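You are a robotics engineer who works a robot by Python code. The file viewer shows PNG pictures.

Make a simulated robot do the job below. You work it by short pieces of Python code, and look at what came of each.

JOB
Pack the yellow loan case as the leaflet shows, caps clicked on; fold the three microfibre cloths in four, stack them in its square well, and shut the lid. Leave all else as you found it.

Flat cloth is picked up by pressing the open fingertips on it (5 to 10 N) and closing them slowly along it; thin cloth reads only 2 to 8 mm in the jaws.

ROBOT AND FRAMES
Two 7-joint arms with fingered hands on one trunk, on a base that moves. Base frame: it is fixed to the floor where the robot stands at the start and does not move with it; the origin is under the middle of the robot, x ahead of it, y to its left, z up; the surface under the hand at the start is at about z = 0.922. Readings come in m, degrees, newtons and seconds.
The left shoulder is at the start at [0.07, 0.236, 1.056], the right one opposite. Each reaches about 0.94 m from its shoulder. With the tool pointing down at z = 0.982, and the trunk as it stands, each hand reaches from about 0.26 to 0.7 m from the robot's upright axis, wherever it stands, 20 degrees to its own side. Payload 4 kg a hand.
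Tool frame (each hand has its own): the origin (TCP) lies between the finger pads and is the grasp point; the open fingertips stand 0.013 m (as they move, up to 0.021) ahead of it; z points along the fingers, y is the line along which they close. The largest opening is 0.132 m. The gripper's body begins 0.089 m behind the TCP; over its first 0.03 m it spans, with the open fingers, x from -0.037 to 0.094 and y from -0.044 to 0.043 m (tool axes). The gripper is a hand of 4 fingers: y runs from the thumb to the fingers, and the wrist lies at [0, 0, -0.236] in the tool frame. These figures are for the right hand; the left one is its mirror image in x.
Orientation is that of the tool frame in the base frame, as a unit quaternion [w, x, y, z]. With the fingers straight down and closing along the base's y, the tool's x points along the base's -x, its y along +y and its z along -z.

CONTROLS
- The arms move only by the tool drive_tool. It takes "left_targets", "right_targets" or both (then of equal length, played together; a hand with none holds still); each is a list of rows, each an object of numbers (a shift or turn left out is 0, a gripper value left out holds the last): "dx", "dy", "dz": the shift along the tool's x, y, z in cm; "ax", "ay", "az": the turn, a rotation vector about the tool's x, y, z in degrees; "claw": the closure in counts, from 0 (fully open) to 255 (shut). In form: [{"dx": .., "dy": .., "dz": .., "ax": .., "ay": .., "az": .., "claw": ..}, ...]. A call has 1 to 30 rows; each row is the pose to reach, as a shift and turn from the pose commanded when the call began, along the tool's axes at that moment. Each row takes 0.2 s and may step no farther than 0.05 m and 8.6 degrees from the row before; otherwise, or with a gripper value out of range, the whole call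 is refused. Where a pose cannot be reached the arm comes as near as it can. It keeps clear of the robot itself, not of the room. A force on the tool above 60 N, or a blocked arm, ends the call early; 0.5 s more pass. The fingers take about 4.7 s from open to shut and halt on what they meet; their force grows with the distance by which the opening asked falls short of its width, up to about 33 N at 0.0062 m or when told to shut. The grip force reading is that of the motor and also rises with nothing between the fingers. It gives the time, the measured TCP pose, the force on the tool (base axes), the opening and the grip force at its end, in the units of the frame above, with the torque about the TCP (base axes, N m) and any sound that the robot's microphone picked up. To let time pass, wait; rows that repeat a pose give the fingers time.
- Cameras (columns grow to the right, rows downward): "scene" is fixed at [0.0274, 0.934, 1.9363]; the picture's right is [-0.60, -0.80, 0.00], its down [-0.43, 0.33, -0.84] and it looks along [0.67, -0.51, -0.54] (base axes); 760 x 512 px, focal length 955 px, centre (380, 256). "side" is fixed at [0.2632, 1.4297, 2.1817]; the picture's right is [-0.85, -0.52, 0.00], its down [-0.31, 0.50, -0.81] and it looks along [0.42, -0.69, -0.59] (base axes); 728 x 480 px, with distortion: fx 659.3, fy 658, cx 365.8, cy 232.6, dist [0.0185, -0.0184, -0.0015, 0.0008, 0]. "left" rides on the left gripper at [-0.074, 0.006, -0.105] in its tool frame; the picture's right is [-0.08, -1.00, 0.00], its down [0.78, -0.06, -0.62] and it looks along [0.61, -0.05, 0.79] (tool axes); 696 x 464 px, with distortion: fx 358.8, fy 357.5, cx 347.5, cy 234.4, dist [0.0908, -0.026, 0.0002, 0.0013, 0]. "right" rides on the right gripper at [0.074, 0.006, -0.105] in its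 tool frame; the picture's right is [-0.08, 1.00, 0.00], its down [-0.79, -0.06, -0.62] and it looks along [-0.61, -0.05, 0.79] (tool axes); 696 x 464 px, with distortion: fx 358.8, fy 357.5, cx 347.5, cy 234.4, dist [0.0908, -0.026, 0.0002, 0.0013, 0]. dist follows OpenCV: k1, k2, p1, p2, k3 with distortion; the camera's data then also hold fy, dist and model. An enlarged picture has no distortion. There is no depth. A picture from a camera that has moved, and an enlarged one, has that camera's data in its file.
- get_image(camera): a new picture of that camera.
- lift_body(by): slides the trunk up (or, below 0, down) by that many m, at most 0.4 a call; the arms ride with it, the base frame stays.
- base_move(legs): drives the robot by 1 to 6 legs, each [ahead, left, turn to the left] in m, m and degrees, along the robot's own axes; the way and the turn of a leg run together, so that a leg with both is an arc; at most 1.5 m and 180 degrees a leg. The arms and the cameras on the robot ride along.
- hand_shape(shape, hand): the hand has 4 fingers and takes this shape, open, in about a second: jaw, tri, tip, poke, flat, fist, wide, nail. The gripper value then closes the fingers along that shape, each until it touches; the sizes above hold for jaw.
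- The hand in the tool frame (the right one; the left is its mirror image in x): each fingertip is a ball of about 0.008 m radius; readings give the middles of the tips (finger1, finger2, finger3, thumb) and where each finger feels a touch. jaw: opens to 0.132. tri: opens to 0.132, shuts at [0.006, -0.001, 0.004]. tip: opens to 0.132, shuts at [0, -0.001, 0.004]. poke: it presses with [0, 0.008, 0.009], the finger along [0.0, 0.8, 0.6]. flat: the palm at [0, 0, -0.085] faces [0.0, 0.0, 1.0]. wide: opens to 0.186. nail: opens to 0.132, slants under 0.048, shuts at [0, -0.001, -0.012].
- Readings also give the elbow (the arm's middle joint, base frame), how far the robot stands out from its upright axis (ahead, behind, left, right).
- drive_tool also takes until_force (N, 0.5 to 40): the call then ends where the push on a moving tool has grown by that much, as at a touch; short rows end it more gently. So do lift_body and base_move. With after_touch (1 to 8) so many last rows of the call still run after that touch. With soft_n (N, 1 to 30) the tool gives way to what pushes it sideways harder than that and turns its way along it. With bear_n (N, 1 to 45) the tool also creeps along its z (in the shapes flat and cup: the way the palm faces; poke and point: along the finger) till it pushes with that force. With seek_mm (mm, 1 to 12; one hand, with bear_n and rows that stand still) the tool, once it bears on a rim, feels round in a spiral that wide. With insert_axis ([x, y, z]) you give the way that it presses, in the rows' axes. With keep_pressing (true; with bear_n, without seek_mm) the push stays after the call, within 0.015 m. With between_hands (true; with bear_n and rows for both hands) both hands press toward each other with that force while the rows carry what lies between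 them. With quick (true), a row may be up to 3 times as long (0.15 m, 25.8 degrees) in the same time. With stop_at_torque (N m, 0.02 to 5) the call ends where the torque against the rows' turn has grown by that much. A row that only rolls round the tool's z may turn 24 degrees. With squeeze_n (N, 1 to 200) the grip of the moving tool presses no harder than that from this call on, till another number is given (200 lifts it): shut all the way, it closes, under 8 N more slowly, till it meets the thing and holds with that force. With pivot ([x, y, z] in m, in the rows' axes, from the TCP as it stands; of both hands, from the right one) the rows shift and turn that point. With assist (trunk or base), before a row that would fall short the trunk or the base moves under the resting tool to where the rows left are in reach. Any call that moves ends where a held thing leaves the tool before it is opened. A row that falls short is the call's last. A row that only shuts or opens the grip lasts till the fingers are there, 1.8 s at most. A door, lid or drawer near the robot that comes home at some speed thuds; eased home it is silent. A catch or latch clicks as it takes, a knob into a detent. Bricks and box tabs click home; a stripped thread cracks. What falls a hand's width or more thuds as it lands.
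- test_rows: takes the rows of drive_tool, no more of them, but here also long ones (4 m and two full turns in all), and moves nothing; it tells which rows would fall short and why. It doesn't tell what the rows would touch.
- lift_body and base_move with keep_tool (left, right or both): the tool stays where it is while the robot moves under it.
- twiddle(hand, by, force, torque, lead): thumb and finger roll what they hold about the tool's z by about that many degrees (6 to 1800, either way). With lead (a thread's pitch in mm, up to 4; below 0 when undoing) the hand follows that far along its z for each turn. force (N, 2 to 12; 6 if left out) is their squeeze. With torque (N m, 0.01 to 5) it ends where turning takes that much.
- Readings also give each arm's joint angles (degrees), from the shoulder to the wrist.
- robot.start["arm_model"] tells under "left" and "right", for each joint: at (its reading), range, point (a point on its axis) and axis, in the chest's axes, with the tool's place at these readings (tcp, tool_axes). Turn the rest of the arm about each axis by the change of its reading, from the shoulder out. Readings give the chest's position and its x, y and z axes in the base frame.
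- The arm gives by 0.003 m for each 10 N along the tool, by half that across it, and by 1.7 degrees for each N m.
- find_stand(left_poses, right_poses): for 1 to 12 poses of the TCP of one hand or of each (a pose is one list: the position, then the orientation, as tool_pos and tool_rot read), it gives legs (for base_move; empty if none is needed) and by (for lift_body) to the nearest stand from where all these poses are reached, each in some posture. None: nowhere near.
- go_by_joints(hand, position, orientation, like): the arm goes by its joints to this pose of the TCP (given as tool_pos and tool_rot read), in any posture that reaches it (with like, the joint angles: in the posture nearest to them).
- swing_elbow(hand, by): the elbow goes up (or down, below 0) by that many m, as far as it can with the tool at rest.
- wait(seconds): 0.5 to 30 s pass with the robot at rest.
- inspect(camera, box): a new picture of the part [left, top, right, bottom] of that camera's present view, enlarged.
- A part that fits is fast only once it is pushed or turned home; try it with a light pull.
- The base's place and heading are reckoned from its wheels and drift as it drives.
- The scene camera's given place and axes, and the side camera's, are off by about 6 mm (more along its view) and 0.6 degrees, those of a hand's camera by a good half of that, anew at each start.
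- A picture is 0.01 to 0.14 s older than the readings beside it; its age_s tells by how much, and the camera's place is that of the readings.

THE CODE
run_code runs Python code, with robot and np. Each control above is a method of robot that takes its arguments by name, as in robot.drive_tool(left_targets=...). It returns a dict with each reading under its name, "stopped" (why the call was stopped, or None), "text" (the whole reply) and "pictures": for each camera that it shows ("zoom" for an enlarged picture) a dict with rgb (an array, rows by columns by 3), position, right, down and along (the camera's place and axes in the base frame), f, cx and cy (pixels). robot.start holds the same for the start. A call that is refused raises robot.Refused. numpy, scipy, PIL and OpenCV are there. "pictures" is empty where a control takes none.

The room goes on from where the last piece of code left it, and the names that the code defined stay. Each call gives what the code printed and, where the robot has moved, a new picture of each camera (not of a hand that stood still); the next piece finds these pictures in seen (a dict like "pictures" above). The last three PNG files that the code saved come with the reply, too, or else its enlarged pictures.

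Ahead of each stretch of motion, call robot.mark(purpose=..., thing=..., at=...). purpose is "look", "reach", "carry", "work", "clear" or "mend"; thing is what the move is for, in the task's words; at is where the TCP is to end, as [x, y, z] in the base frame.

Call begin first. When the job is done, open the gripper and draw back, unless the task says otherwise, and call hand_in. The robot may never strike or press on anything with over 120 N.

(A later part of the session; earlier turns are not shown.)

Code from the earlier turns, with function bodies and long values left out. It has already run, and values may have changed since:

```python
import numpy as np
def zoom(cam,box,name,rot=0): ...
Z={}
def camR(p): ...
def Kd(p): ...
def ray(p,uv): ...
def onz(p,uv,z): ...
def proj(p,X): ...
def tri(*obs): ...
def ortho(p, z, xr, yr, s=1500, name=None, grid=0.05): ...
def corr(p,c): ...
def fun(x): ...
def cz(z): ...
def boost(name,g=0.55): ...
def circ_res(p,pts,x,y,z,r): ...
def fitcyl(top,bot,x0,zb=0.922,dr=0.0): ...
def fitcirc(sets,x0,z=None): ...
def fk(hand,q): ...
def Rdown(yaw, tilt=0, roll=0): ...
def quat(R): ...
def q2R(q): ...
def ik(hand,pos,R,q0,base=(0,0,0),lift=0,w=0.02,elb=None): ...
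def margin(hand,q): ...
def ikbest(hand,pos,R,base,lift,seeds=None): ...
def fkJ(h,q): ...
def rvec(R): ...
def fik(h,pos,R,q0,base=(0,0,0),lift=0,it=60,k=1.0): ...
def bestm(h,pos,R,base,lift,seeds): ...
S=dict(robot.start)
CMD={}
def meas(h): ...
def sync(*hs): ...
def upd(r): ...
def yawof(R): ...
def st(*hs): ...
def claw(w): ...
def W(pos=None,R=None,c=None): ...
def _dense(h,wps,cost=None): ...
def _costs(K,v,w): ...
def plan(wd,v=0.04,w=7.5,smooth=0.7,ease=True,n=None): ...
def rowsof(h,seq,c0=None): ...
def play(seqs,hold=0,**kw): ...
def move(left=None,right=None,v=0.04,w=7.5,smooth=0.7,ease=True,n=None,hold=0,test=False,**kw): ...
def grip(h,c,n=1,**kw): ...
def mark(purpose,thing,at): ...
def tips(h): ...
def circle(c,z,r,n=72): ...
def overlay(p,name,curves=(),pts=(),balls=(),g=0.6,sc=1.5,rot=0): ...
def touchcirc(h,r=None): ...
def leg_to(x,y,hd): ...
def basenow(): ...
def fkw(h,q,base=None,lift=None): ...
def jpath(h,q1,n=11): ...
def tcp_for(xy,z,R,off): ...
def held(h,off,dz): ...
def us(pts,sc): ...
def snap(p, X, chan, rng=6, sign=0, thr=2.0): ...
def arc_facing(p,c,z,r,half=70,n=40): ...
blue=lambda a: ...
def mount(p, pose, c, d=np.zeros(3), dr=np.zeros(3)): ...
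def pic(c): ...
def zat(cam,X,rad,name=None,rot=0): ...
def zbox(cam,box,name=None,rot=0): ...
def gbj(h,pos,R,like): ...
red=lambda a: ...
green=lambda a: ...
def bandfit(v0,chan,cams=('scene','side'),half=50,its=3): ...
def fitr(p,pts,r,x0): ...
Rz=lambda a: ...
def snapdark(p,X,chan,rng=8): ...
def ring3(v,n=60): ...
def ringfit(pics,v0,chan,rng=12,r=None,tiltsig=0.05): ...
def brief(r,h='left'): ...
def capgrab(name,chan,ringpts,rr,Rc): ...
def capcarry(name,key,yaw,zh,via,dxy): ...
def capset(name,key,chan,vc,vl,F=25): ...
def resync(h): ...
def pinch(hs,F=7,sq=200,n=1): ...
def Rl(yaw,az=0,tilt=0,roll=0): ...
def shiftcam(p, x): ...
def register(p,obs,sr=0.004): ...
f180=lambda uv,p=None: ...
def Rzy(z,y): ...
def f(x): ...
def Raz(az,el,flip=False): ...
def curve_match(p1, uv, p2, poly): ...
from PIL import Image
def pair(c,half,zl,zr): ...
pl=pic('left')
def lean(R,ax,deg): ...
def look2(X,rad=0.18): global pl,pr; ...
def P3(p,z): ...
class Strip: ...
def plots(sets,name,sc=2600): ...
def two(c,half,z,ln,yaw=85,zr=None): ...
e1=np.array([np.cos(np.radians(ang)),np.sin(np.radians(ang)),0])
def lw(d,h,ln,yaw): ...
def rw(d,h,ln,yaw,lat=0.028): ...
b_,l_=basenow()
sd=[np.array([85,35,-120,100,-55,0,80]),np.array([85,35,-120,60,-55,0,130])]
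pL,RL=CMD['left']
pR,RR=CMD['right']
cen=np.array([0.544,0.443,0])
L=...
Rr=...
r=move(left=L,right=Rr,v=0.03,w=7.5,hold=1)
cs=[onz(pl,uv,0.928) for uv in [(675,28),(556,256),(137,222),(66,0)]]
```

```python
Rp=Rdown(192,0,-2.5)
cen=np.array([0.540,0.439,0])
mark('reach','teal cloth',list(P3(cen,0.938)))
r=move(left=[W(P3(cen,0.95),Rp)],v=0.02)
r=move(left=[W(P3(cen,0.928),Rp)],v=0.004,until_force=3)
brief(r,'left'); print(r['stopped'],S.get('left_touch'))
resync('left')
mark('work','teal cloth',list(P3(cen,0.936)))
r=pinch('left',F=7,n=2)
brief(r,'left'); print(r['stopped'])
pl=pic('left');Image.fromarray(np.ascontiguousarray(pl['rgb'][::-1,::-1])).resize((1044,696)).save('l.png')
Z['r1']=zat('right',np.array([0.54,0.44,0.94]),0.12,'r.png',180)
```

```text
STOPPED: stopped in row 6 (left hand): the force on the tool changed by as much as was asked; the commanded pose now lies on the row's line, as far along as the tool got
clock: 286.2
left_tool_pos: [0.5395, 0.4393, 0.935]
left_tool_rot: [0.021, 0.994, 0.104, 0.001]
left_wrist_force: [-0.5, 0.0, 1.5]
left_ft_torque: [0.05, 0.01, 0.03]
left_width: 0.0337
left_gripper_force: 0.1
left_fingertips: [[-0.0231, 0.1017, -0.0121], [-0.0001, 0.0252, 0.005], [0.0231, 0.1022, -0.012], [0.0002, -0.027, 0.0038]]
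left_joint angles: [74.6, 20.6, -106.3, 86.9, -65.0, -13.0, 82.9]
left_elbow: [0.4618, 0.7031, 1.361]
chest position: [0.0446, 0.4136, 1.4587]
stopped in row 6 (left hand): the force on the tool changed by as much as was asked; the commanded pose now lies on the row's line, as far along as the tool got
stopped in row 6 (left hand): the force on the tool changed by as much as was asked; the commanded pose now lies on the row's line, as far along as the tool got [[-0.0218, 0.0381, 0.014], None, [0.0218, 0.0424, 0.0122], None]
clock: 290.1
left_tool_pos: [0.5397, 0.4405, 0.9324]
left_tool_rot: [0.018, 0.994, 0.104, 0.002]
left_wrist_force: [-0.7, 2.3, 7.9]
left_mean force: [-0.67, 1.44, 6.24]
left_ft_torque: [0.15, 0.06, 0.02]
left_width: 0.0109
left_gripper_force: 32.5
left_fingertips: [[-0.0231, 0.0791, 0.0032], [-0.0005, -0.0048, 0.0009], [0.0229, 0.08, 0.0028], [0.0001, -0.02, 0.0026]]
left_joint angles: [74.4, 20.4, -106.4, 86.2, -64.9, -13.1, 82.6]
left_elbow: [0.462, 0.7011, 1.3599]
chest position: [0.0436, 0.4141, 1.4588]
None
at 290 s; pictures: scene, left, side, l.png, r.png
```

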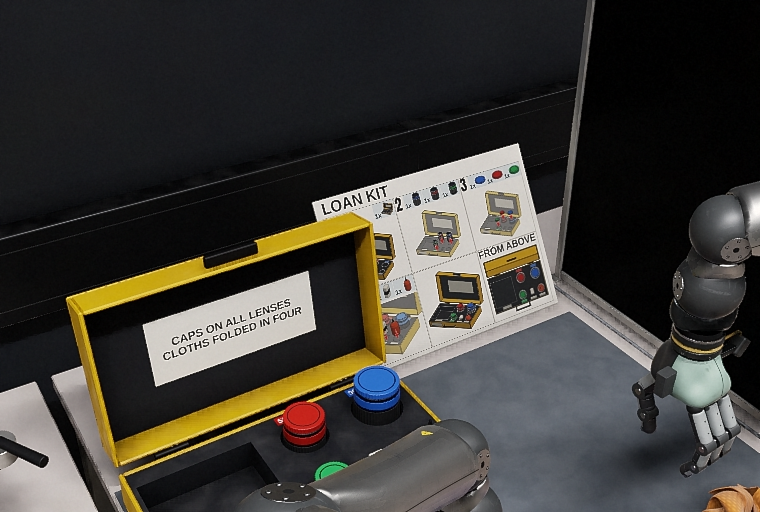

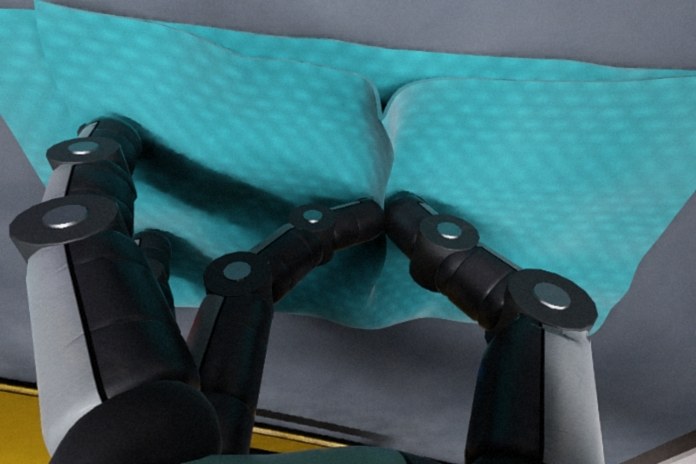

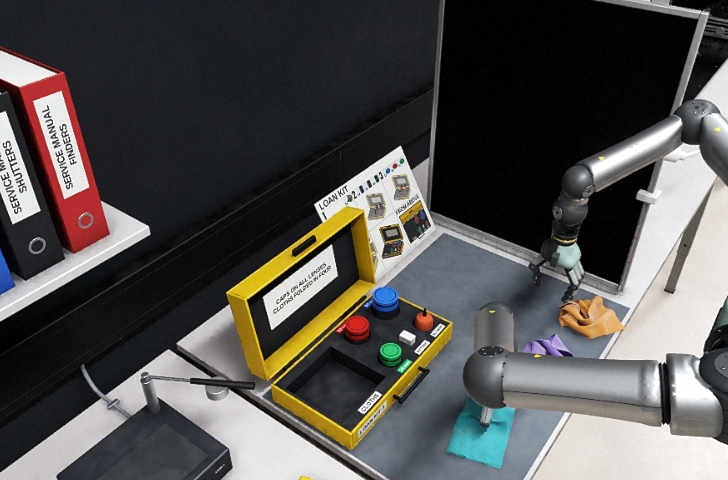

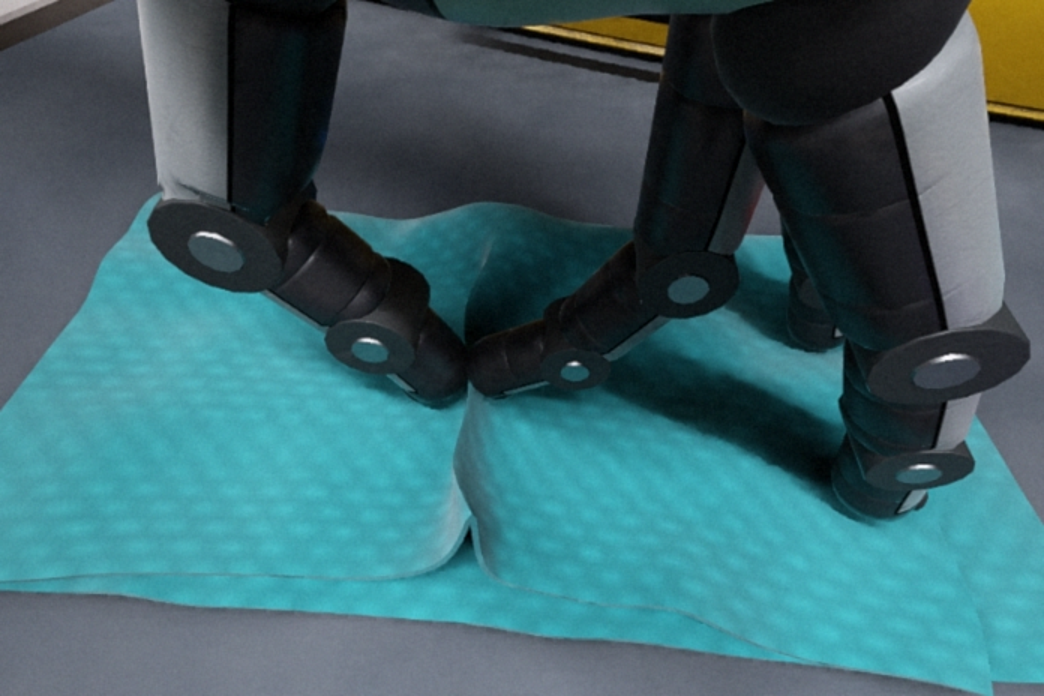

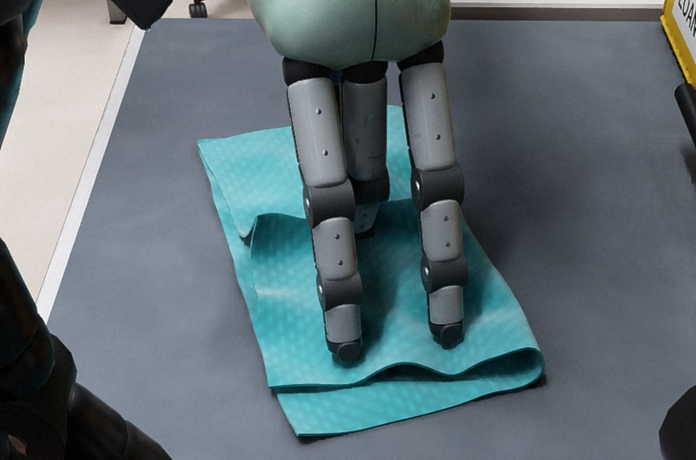

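```python
resync('left')
p0,R0=CMD['left']; print(p0)
mark('carry','teal cloth',list(P3(p0,0.96)))
r=move(left=[W(P3(p0,0.958),R0)],v=0.008,hold=1)
brief(r,'left'); print(r['stopped'])
pl=pic('left');Image.fromarray(np.ascontiguousarray(pl['rgb'][::-1,::-1])).resize((1044,696)).save('l.png')
Z['r1']=zat('right',np.array([0.54,0.44,0.94]),0.12,'r.png',180)
```

```text
[0.5397 0.4405 0.9283]
clock: 291.7
left_tool_pos: [0.5391, 0.4396, 0.9606]
left_tool_rot: [0.022, 0.994, 0.104, 0.001]
left_wrist_force: [0.3, -0.1, 0.7]
left_ft_torque: [0.03, 0.06, 0.01]
left_width: 0.0109
left_gripper_force: 33.0
left_fingertips: [[-0.0232, 0.0784, 0.0036], [-0.0005, -0.0048, 0.0009], [0.0228, 0.0783, 0.0034], [0.0001, -0.02, 0.0026]]
left_joint angles: [76.5, 21.8, -104.5, 90.1, -67.8, -12.4, 85.0]
left_elbow: [0.464, 0.7089, 1.3739]
chest position: [0.0446, 0.4137, 1.4586]
None
at 292 s; pictures: scene, left, side, l.png, r.png
```

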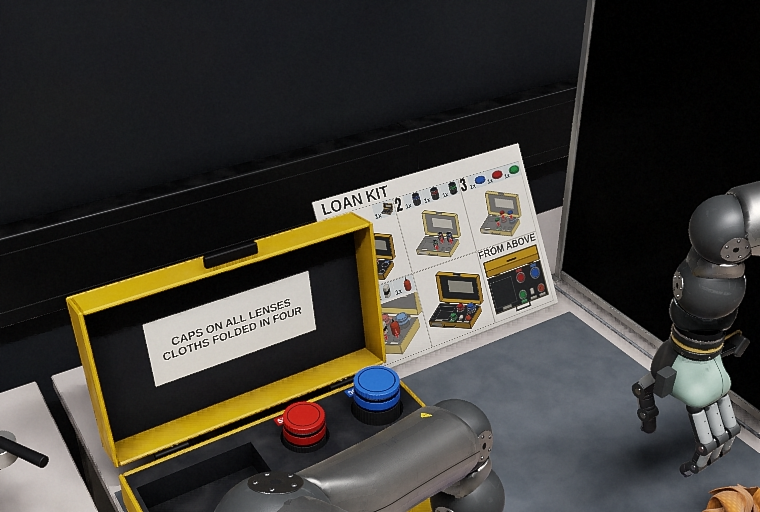

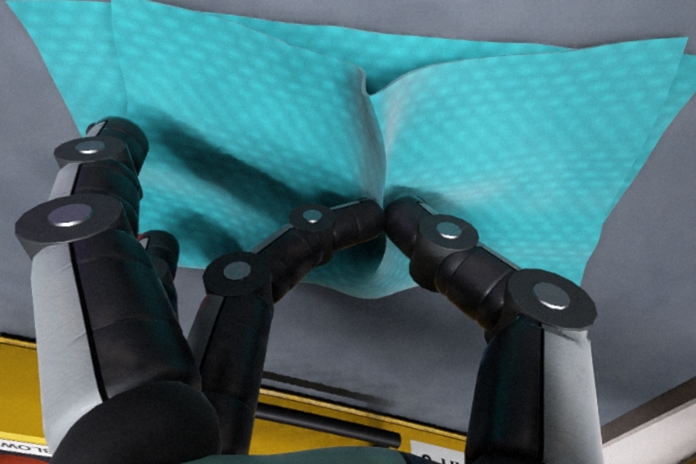

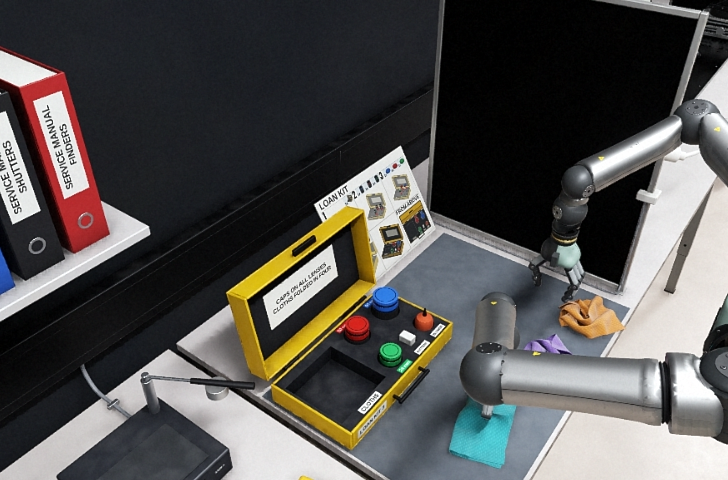

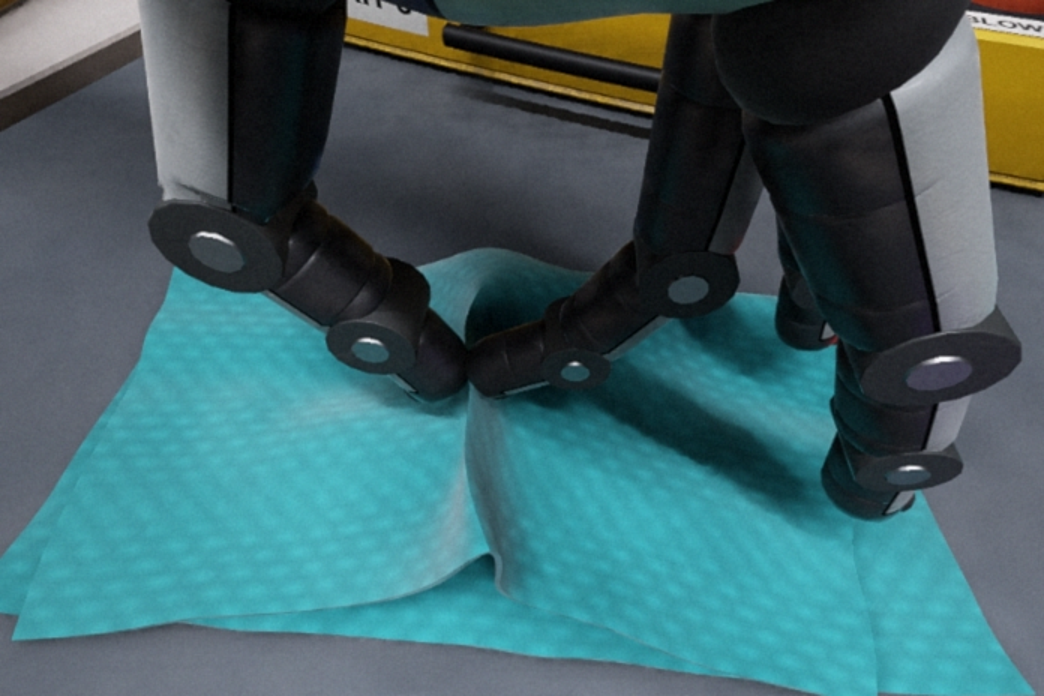

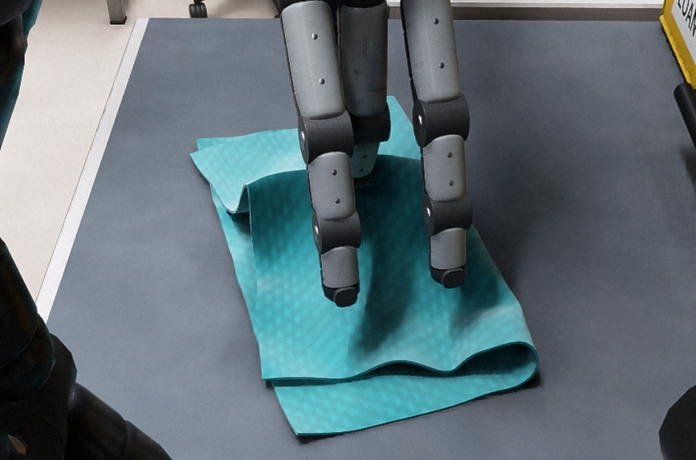

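```python
ang=12
e1=np.array([np.cos(np.radians(ang)),np.sin(np.radians(ang)),0]); e2=np.array([-e1[1],e1[0],0])
p0,R0=CMD['left']
mark('mend','teal cloth',list(P3(p0+0.007*e2,0.94)))
r=move(left=[W(P3(p0+0.007*e2,0.939),R0)],v=0.008)
r=grip('left',claw(0.031))
end=np.array([0.516,0.553,0])
mark('reach','teal cloth',list(P3(end,0.975)))
r=move(left=[W(P3(p0+0.007*e2,0.985),R0),W([0.53,0.50,1.0],Rdown(100)),W(P3(end-0.012*e2,0.975),Rdown(12,0,-2.5))],v=0.02,w=8,hold=1)
brief(r,'left'); print(r['stopped'])
pl=pic('left');Image.fromarray(np.ascontiguousarray(pl['rgb'][::-1,::-1])).resize((1044,696)).save('l.png')
Z['r1']=zat('right',np.array([0.54,0.44,0.94]),0.12,'r.png',180)
o1=ortho(pl,0.928,(0.44,0.66),(0.36,0.62),s=3000,name='o1.png')
```

```text
clock: 299.5
left_tool_pos: [0.5184, 0.541, 0.9765]
left_tool_rot: [-0.002, -0.105, 0.994, 0.019]
left_wrist_force: [0.1, -0.2, 1.0]
left_ft_torque: [0.03, 0.02, 0.02]
left_width: 0.0306
left_gripper_force: 0.0
left_fingertips: [[-0.0232, 0.1035, -0.0137], [-0.0001, 0.0242, 0.0048], [0.0224, 0.1018, -0.0119], [-0.0007, -0.0254, 0.003]]
left_joint angles: [91.6, 29.5, -124.7, 103.8, -58.6, -6.5, -89.9]
left_elbow: [0.4619, 0.7582, 1.449]
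chest position: [0.0445, 0.4142, 1.4581]
None
at 300 s; pictures: scene, left, side, l.png, r.png, o1.png
```

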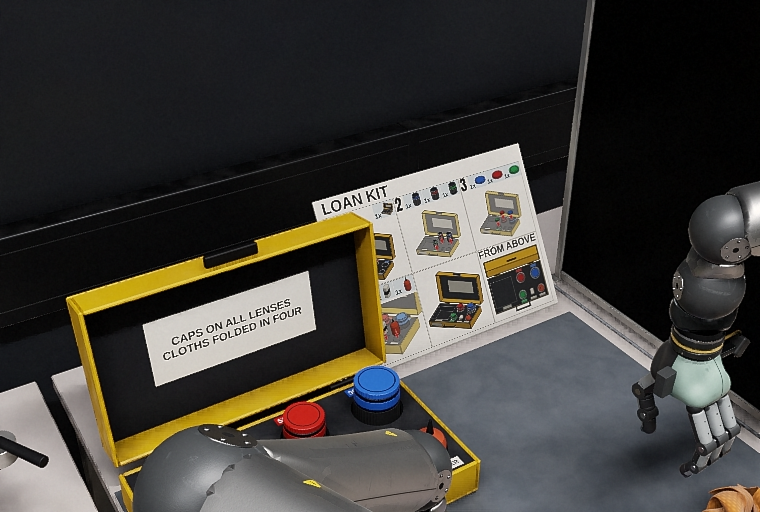

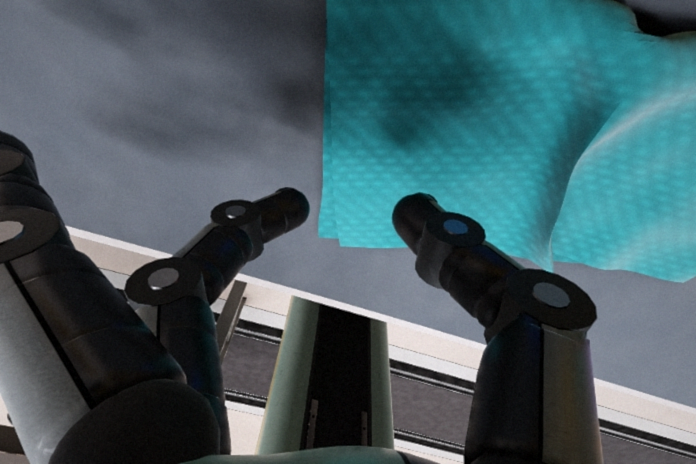

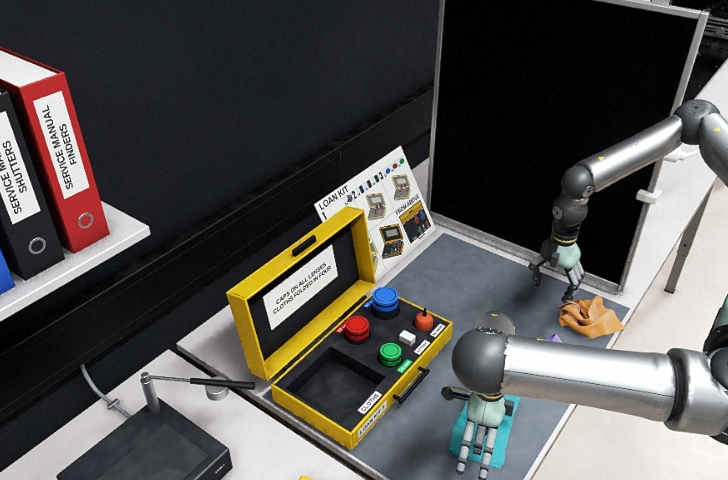

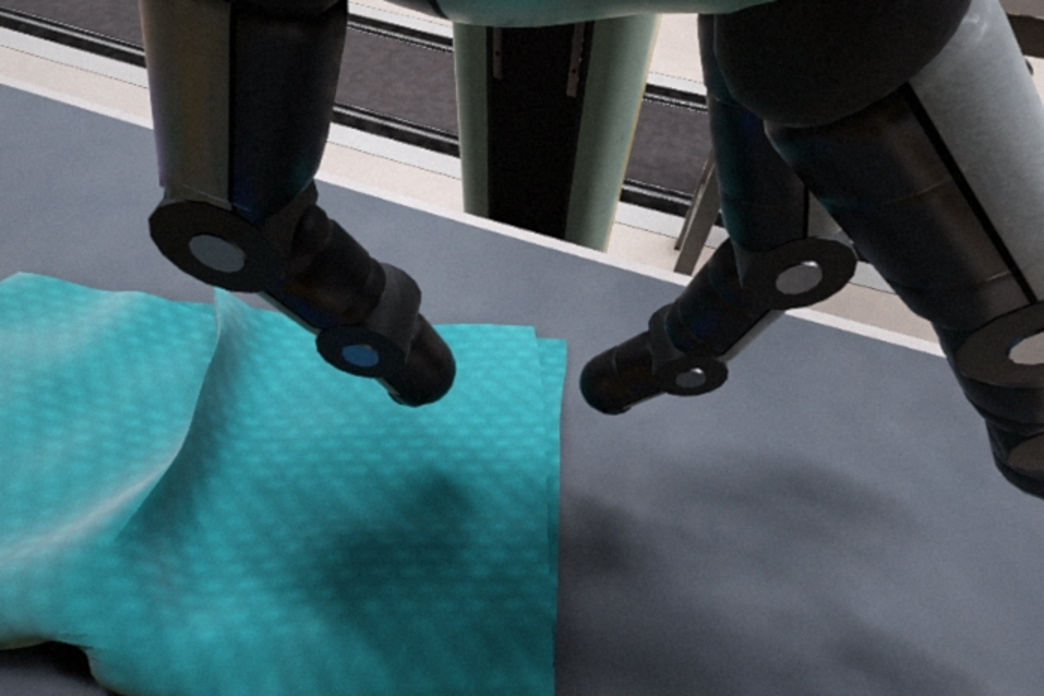

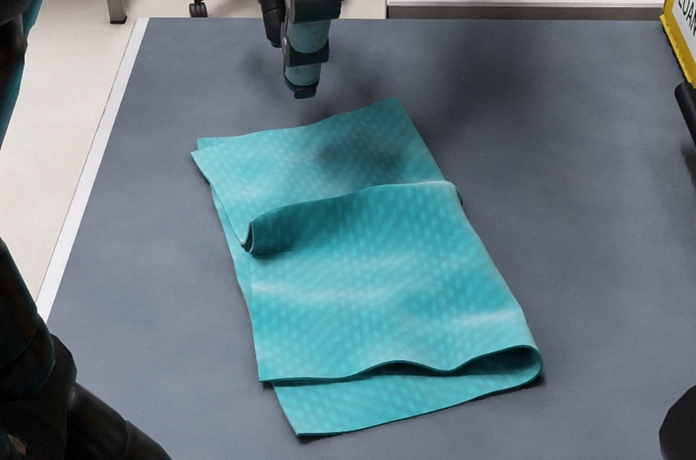

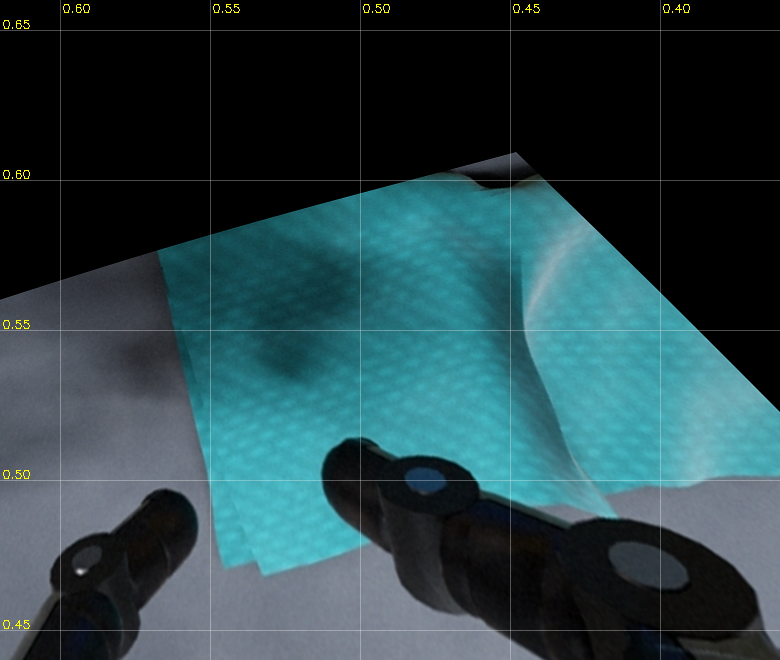

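```python
Rp=Rdown(11.5,0,-1.0)
tp=np.array([0.522,0.5415,0])
mark('reach','teal cloth',list(P3(tp,0.936)))
r=move(left=[W(P3(tp,0.944),Rp)],v=0.012,hold=1)
pl=pic('left')
Z['l1']=zbox('left',[200,100,500,300],'l.png',180)
o1=ortho(pl,0.927,(0.46,0.60),(0.48,0.60),s=5000,name='o1.png',grid=0.01)
print(tips('left'))
```

```text
[[0.5239 0.6468 0.9611]
 [0.5171 0.5648 0.9411]
 [0.4795 0.636  0.9592]
 [0.5277 0.5163 0.942 ]]
at 301 s; pictures: scene, left, side, l.png, o1.png
```

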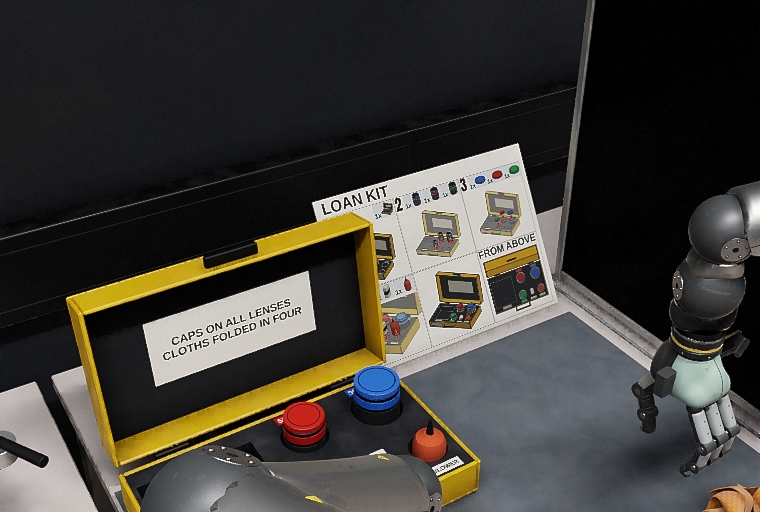

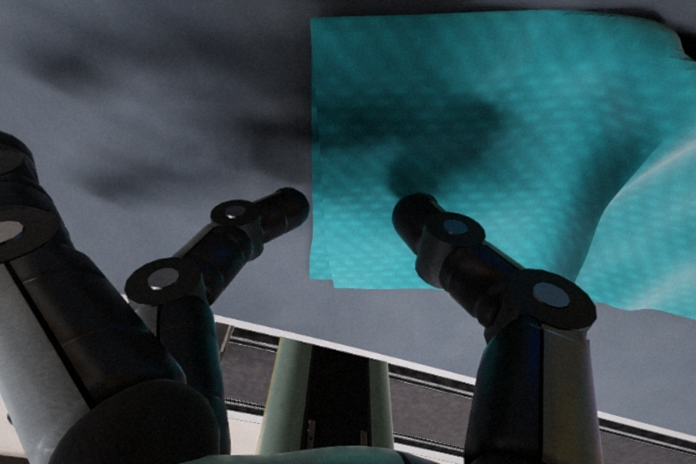

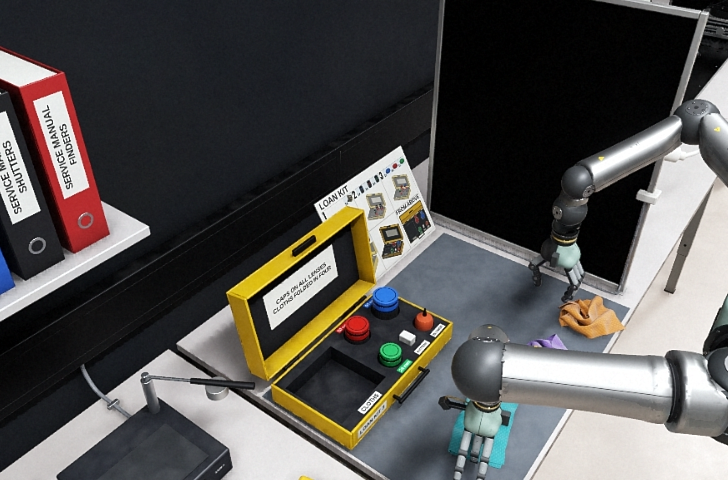

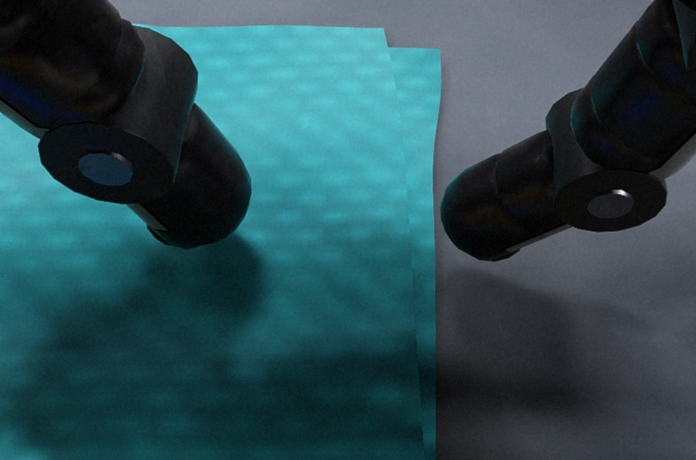

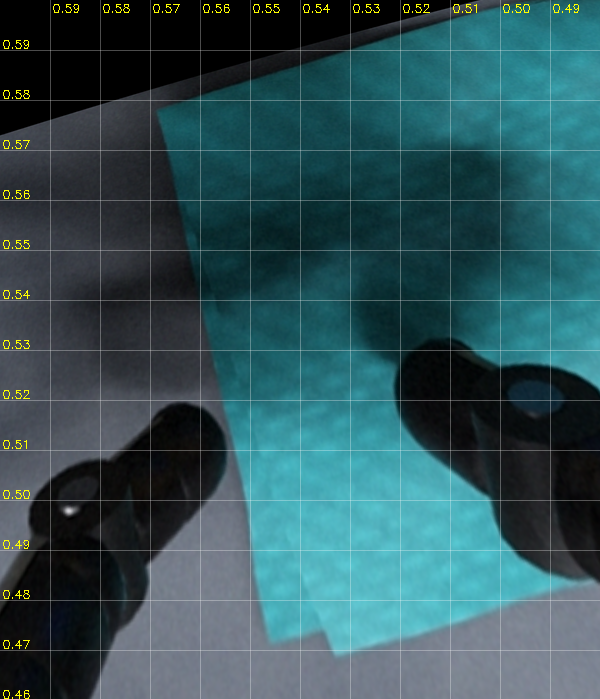

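```python
tp=np.array([0.525,0.5435,0])
r=move(left=[W(P3(tp,0.926),Rp)],v=0.004,until_force=3)
print(r['stopped'],S['left_tool_pos'],r.get('left_touch'))
resync('left')
mark('work','teal cloth',list(P3(tp,0.934)))
r=pinch('left',F=7,n=2)
brief(r,'left'); print(r['stopped'])
pl=pic('left')
Z['l1']=zbox('left',[200,20,560,320],'l.png',180)
Z['r1']=zat('right',np.array([0.52,0.53,0.94]),0.08,'r.png',180)
Z['s1']=zat('side',np.array([0.52,0.54,0.94]),0.08,'s1.png')
```

```text
STOPPED: stopped in row 6 (left hand): the force on the tool changed by as much as was asked; the commanded pose now lies on the row's line, as far along as the tool got
stopped in row 6 (left hand): the force on the tool changed by as much as was asked; the commanded pose now lies on the row's line, as far along as the tool got [0.5239, 0.542, 0.9356] None
clock: 305.5
left_tool_pos: [0.5239, 0.5408, 0.9337]
left_tool_rot: [0.001, -0.1, 0.995, 0.005]
left_wrist_force: [0.1, -1.4, 4.7]
left_mean force: [0.32, -0.79, 5.73]
left_ft_torque: [-0.09, 0.03, -0.01]
left_width: 0.0064
left_gripper_force: 32.6
left_fingertips: [[-0.0239, 0.0898, -0.0027], [0.0004, -0.0016, 0.0036], [0.023, 0.09, -0.0026], [0.0006, -0.0182, 0.0019]]
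left_joint angles: [85.4, 29.5, -124.1, 98.2, -54.8, -9.3, -95.4]
left_elbow: [0.4589, 0.7579, 1.416]
chest position: [0.0438, 0.4143, 1.4586]
None
at 305 s; pictures: scene, left, side, l.png, r.png, s1.png
```

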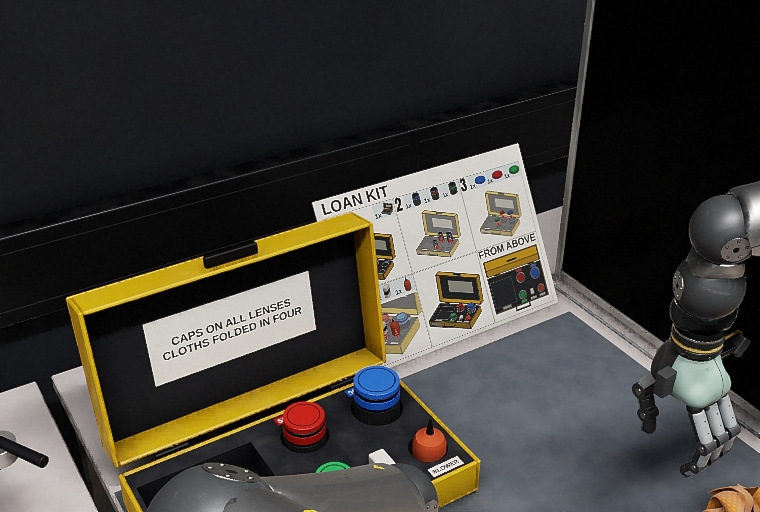

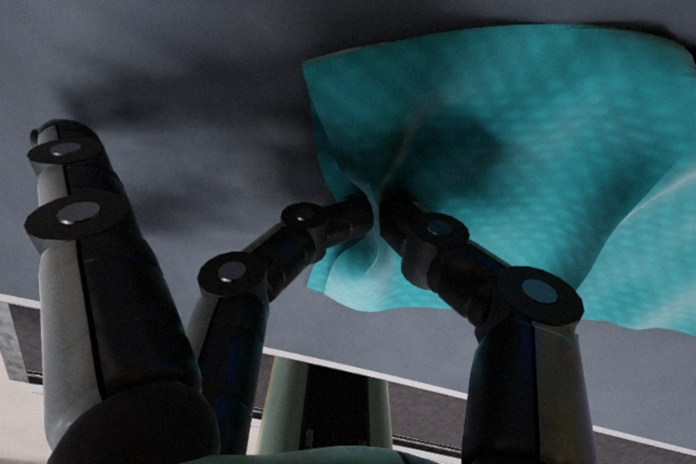

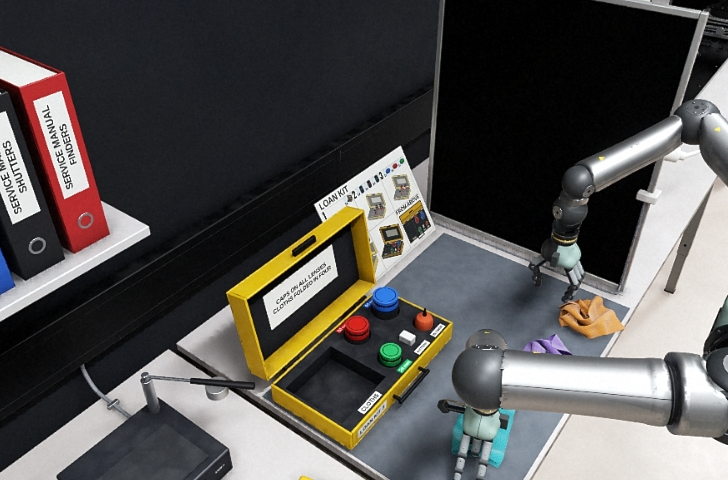

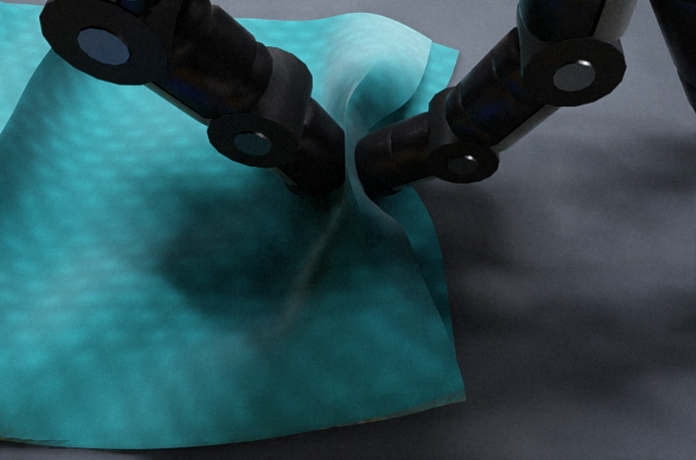

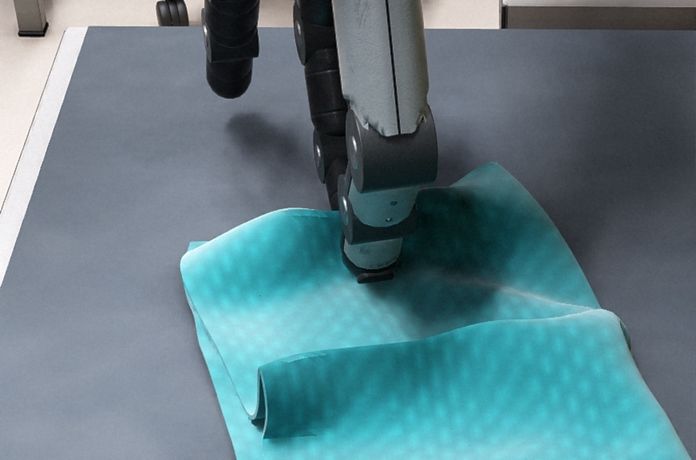

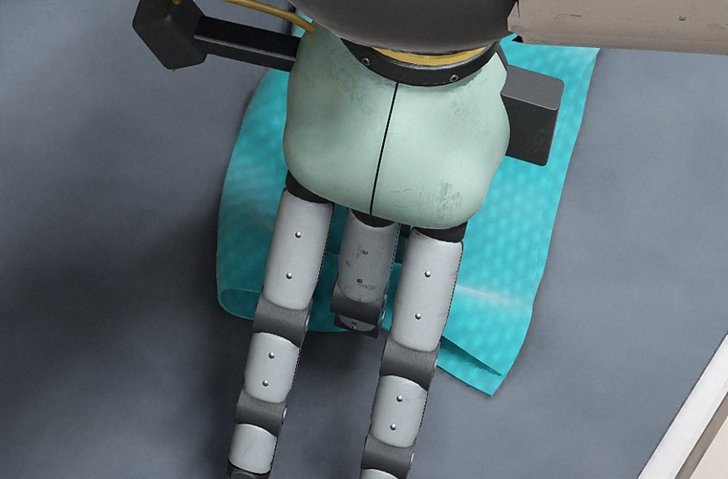

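```python
resync('left')
p0,R0=CMD['left']
mark('work','teal cloth',list(P3(p0,0.965)))
r=move(left=[W(P3(p0-0.004*e2,0.962),R0)],v=0.008,hold=1)
brief(r,'left'); print(r['stopped'])
pl=pic('left')
Z['l1']=zbox('left',[200,20,560,320],'l.png',180)
Z['r1']=zat('right',np.array([0.52,0.53,0.94]),0.08,'r.png',180)
Z['s1']=zat('side',np.array([0.52,0.54,0.94]),0.08,'s1.png')
```

```text
clock: 307.1
left_tool_pos: [0.5246, 0.5376, 0.9631]
left_tool_rot: [0.0, -0.101, 0.995, 0.006]
left_wrist_force: [0.4, 0.1, 0.4]
left_ft_torque: [-0.04, 0.08, 0.01]
left_width: 0.0063
left_gripper_force: 33.1
left_fingertips: [[-0.0235, 0.0772, 0.0039], [0.0004, -0.0016, 0.0036], [0.0231, 0.0781, 0.0042], [0.0006, -0.0182, 0.0019]]
left_joint angles: [88.4, 30.4, -122.6, 101.4, -57.9, -7.9, -93.2]
left_elbow: [0.459, 0.7622, 1.4331]
chest position: [0.0445, 0.4141, 1.4584]
None
at 307 s; pictures: scene, left, side, l.png, r.png, s1.png
```

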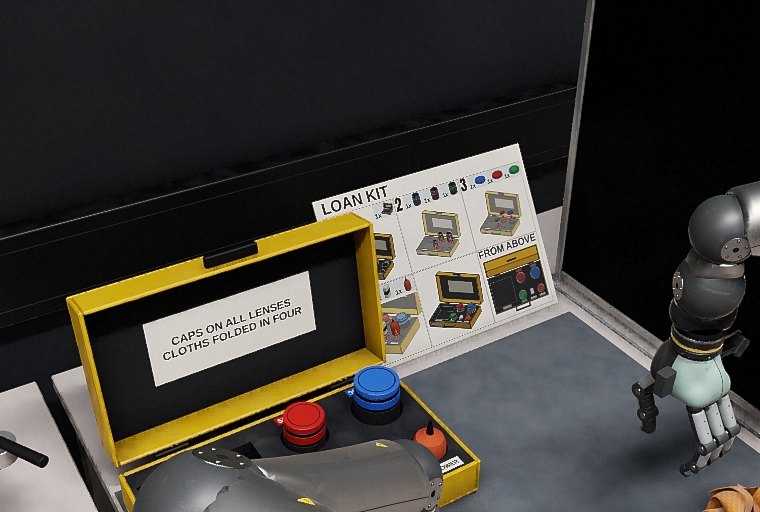

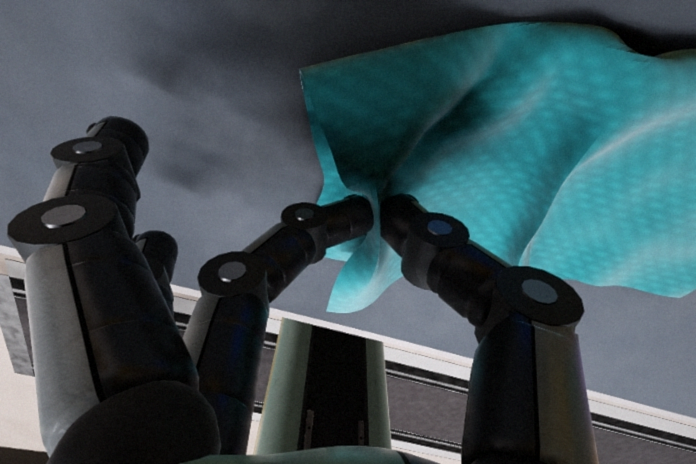

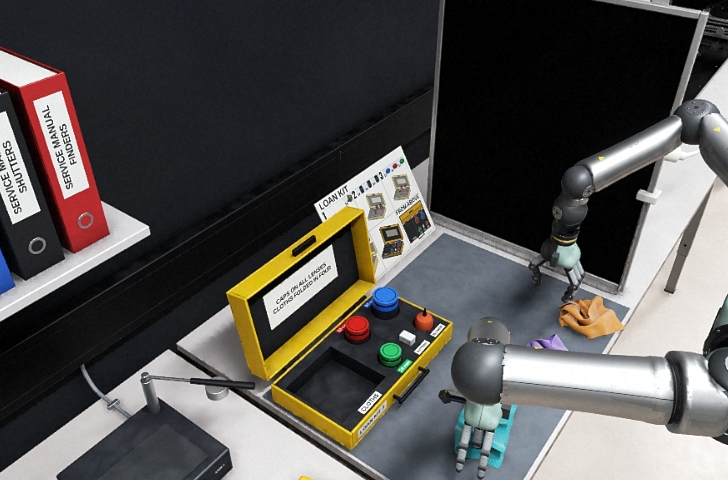

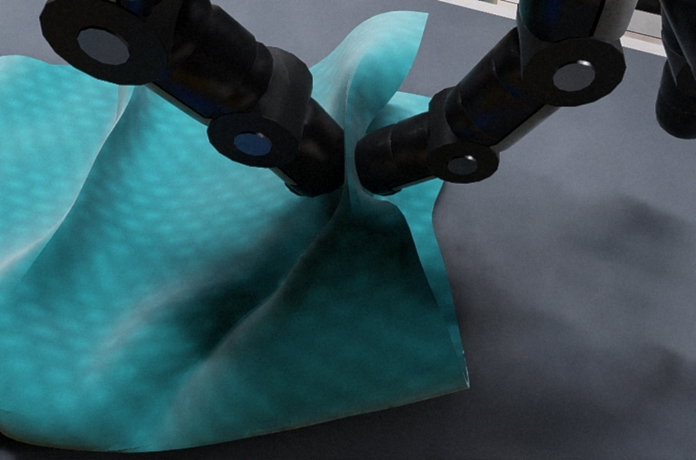

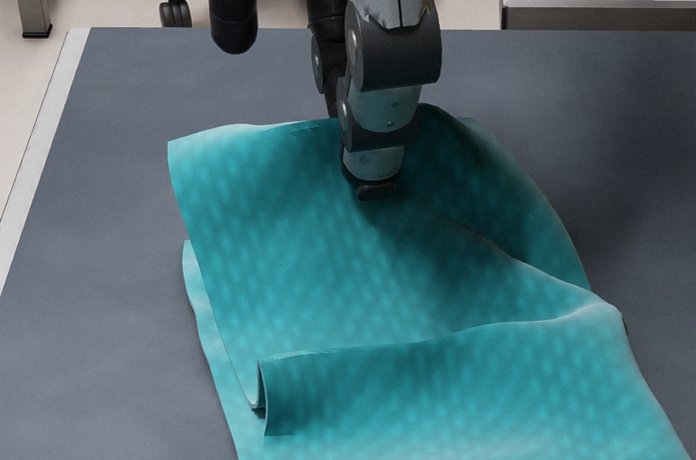

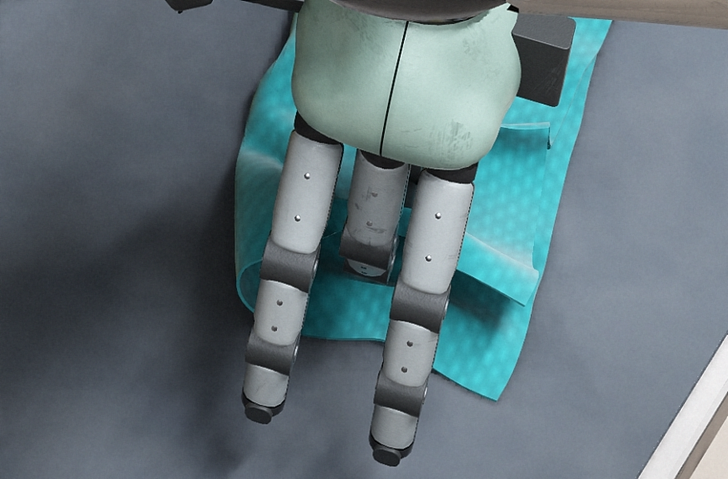

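```python
p0,R0=CMD['left']
mark('mend','teal cloth',[0.524,0.542,0.939])
r=move(left=[W([0.524,0.542,0.939],R0)],v=0.008)
r=grip('left',claw(0.034))
mid=np.array([0.590,0.450,0])
Rc=Rl(12,192,6,-2.5)
print(np.round(Rc,3))
mark('reach','teal cloth',list(P3(mid,0.985)))
r=move(left=[W([0.524,0.544,0.98],R0),W(P3(mid,0.99),Rc)],v=0.02,w=8,hold=1)
brief(r,'left'); print(r['stopped'])
pl=pic('left');Image.fromarray(np.ascontiguousarray(pl['rgb'][::-1,::-1])).resize((1044,696)).save('l.png')
Z['r1']=zat('right',np.array([0.54,0.44,0.94]),0.12,'r.png',180)
o1=ortho(pl,0.928,(0.44,0.66),(0.29,0.60),s=3000,name='o1.png')
```

```text
[[-0.973 -0.203 -0.111]
 [-0.207  0.978  0.021]
 [ 0.105  0.043 -0.994]]
clock: 311.8
left_tool_pos: [0.5896, 0.4496, 0.9906]
left_tool_rot: [-0.055, -0.104, 0.993, 0.019]
left_wrist_force: [0.0, -0.3, 0.5]
left_ft_torque: [0.03, 0.0, 0.01]
left_width: 0.0338
left_gripper_force: 0.1
left_fingertips: [[-0.0229, 0.1016, -0.0118], [-0.0002, 0.0257, 0.0052], [0.0228, 0.1021, -0.013], [0.0003, -0.0265, 0.0028]]
left_joint angles: [88.4, 12.7, -118.2, 75.0, -65.4, 11.1, -98.5]
left_elbow: [0.4799, 0.6559, 1.4342]
chest position: [0.0447, 0.4132, 1.4585]
None
at 312 s; pictures: scene, left, side, l.png, r.png, o1.png
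```

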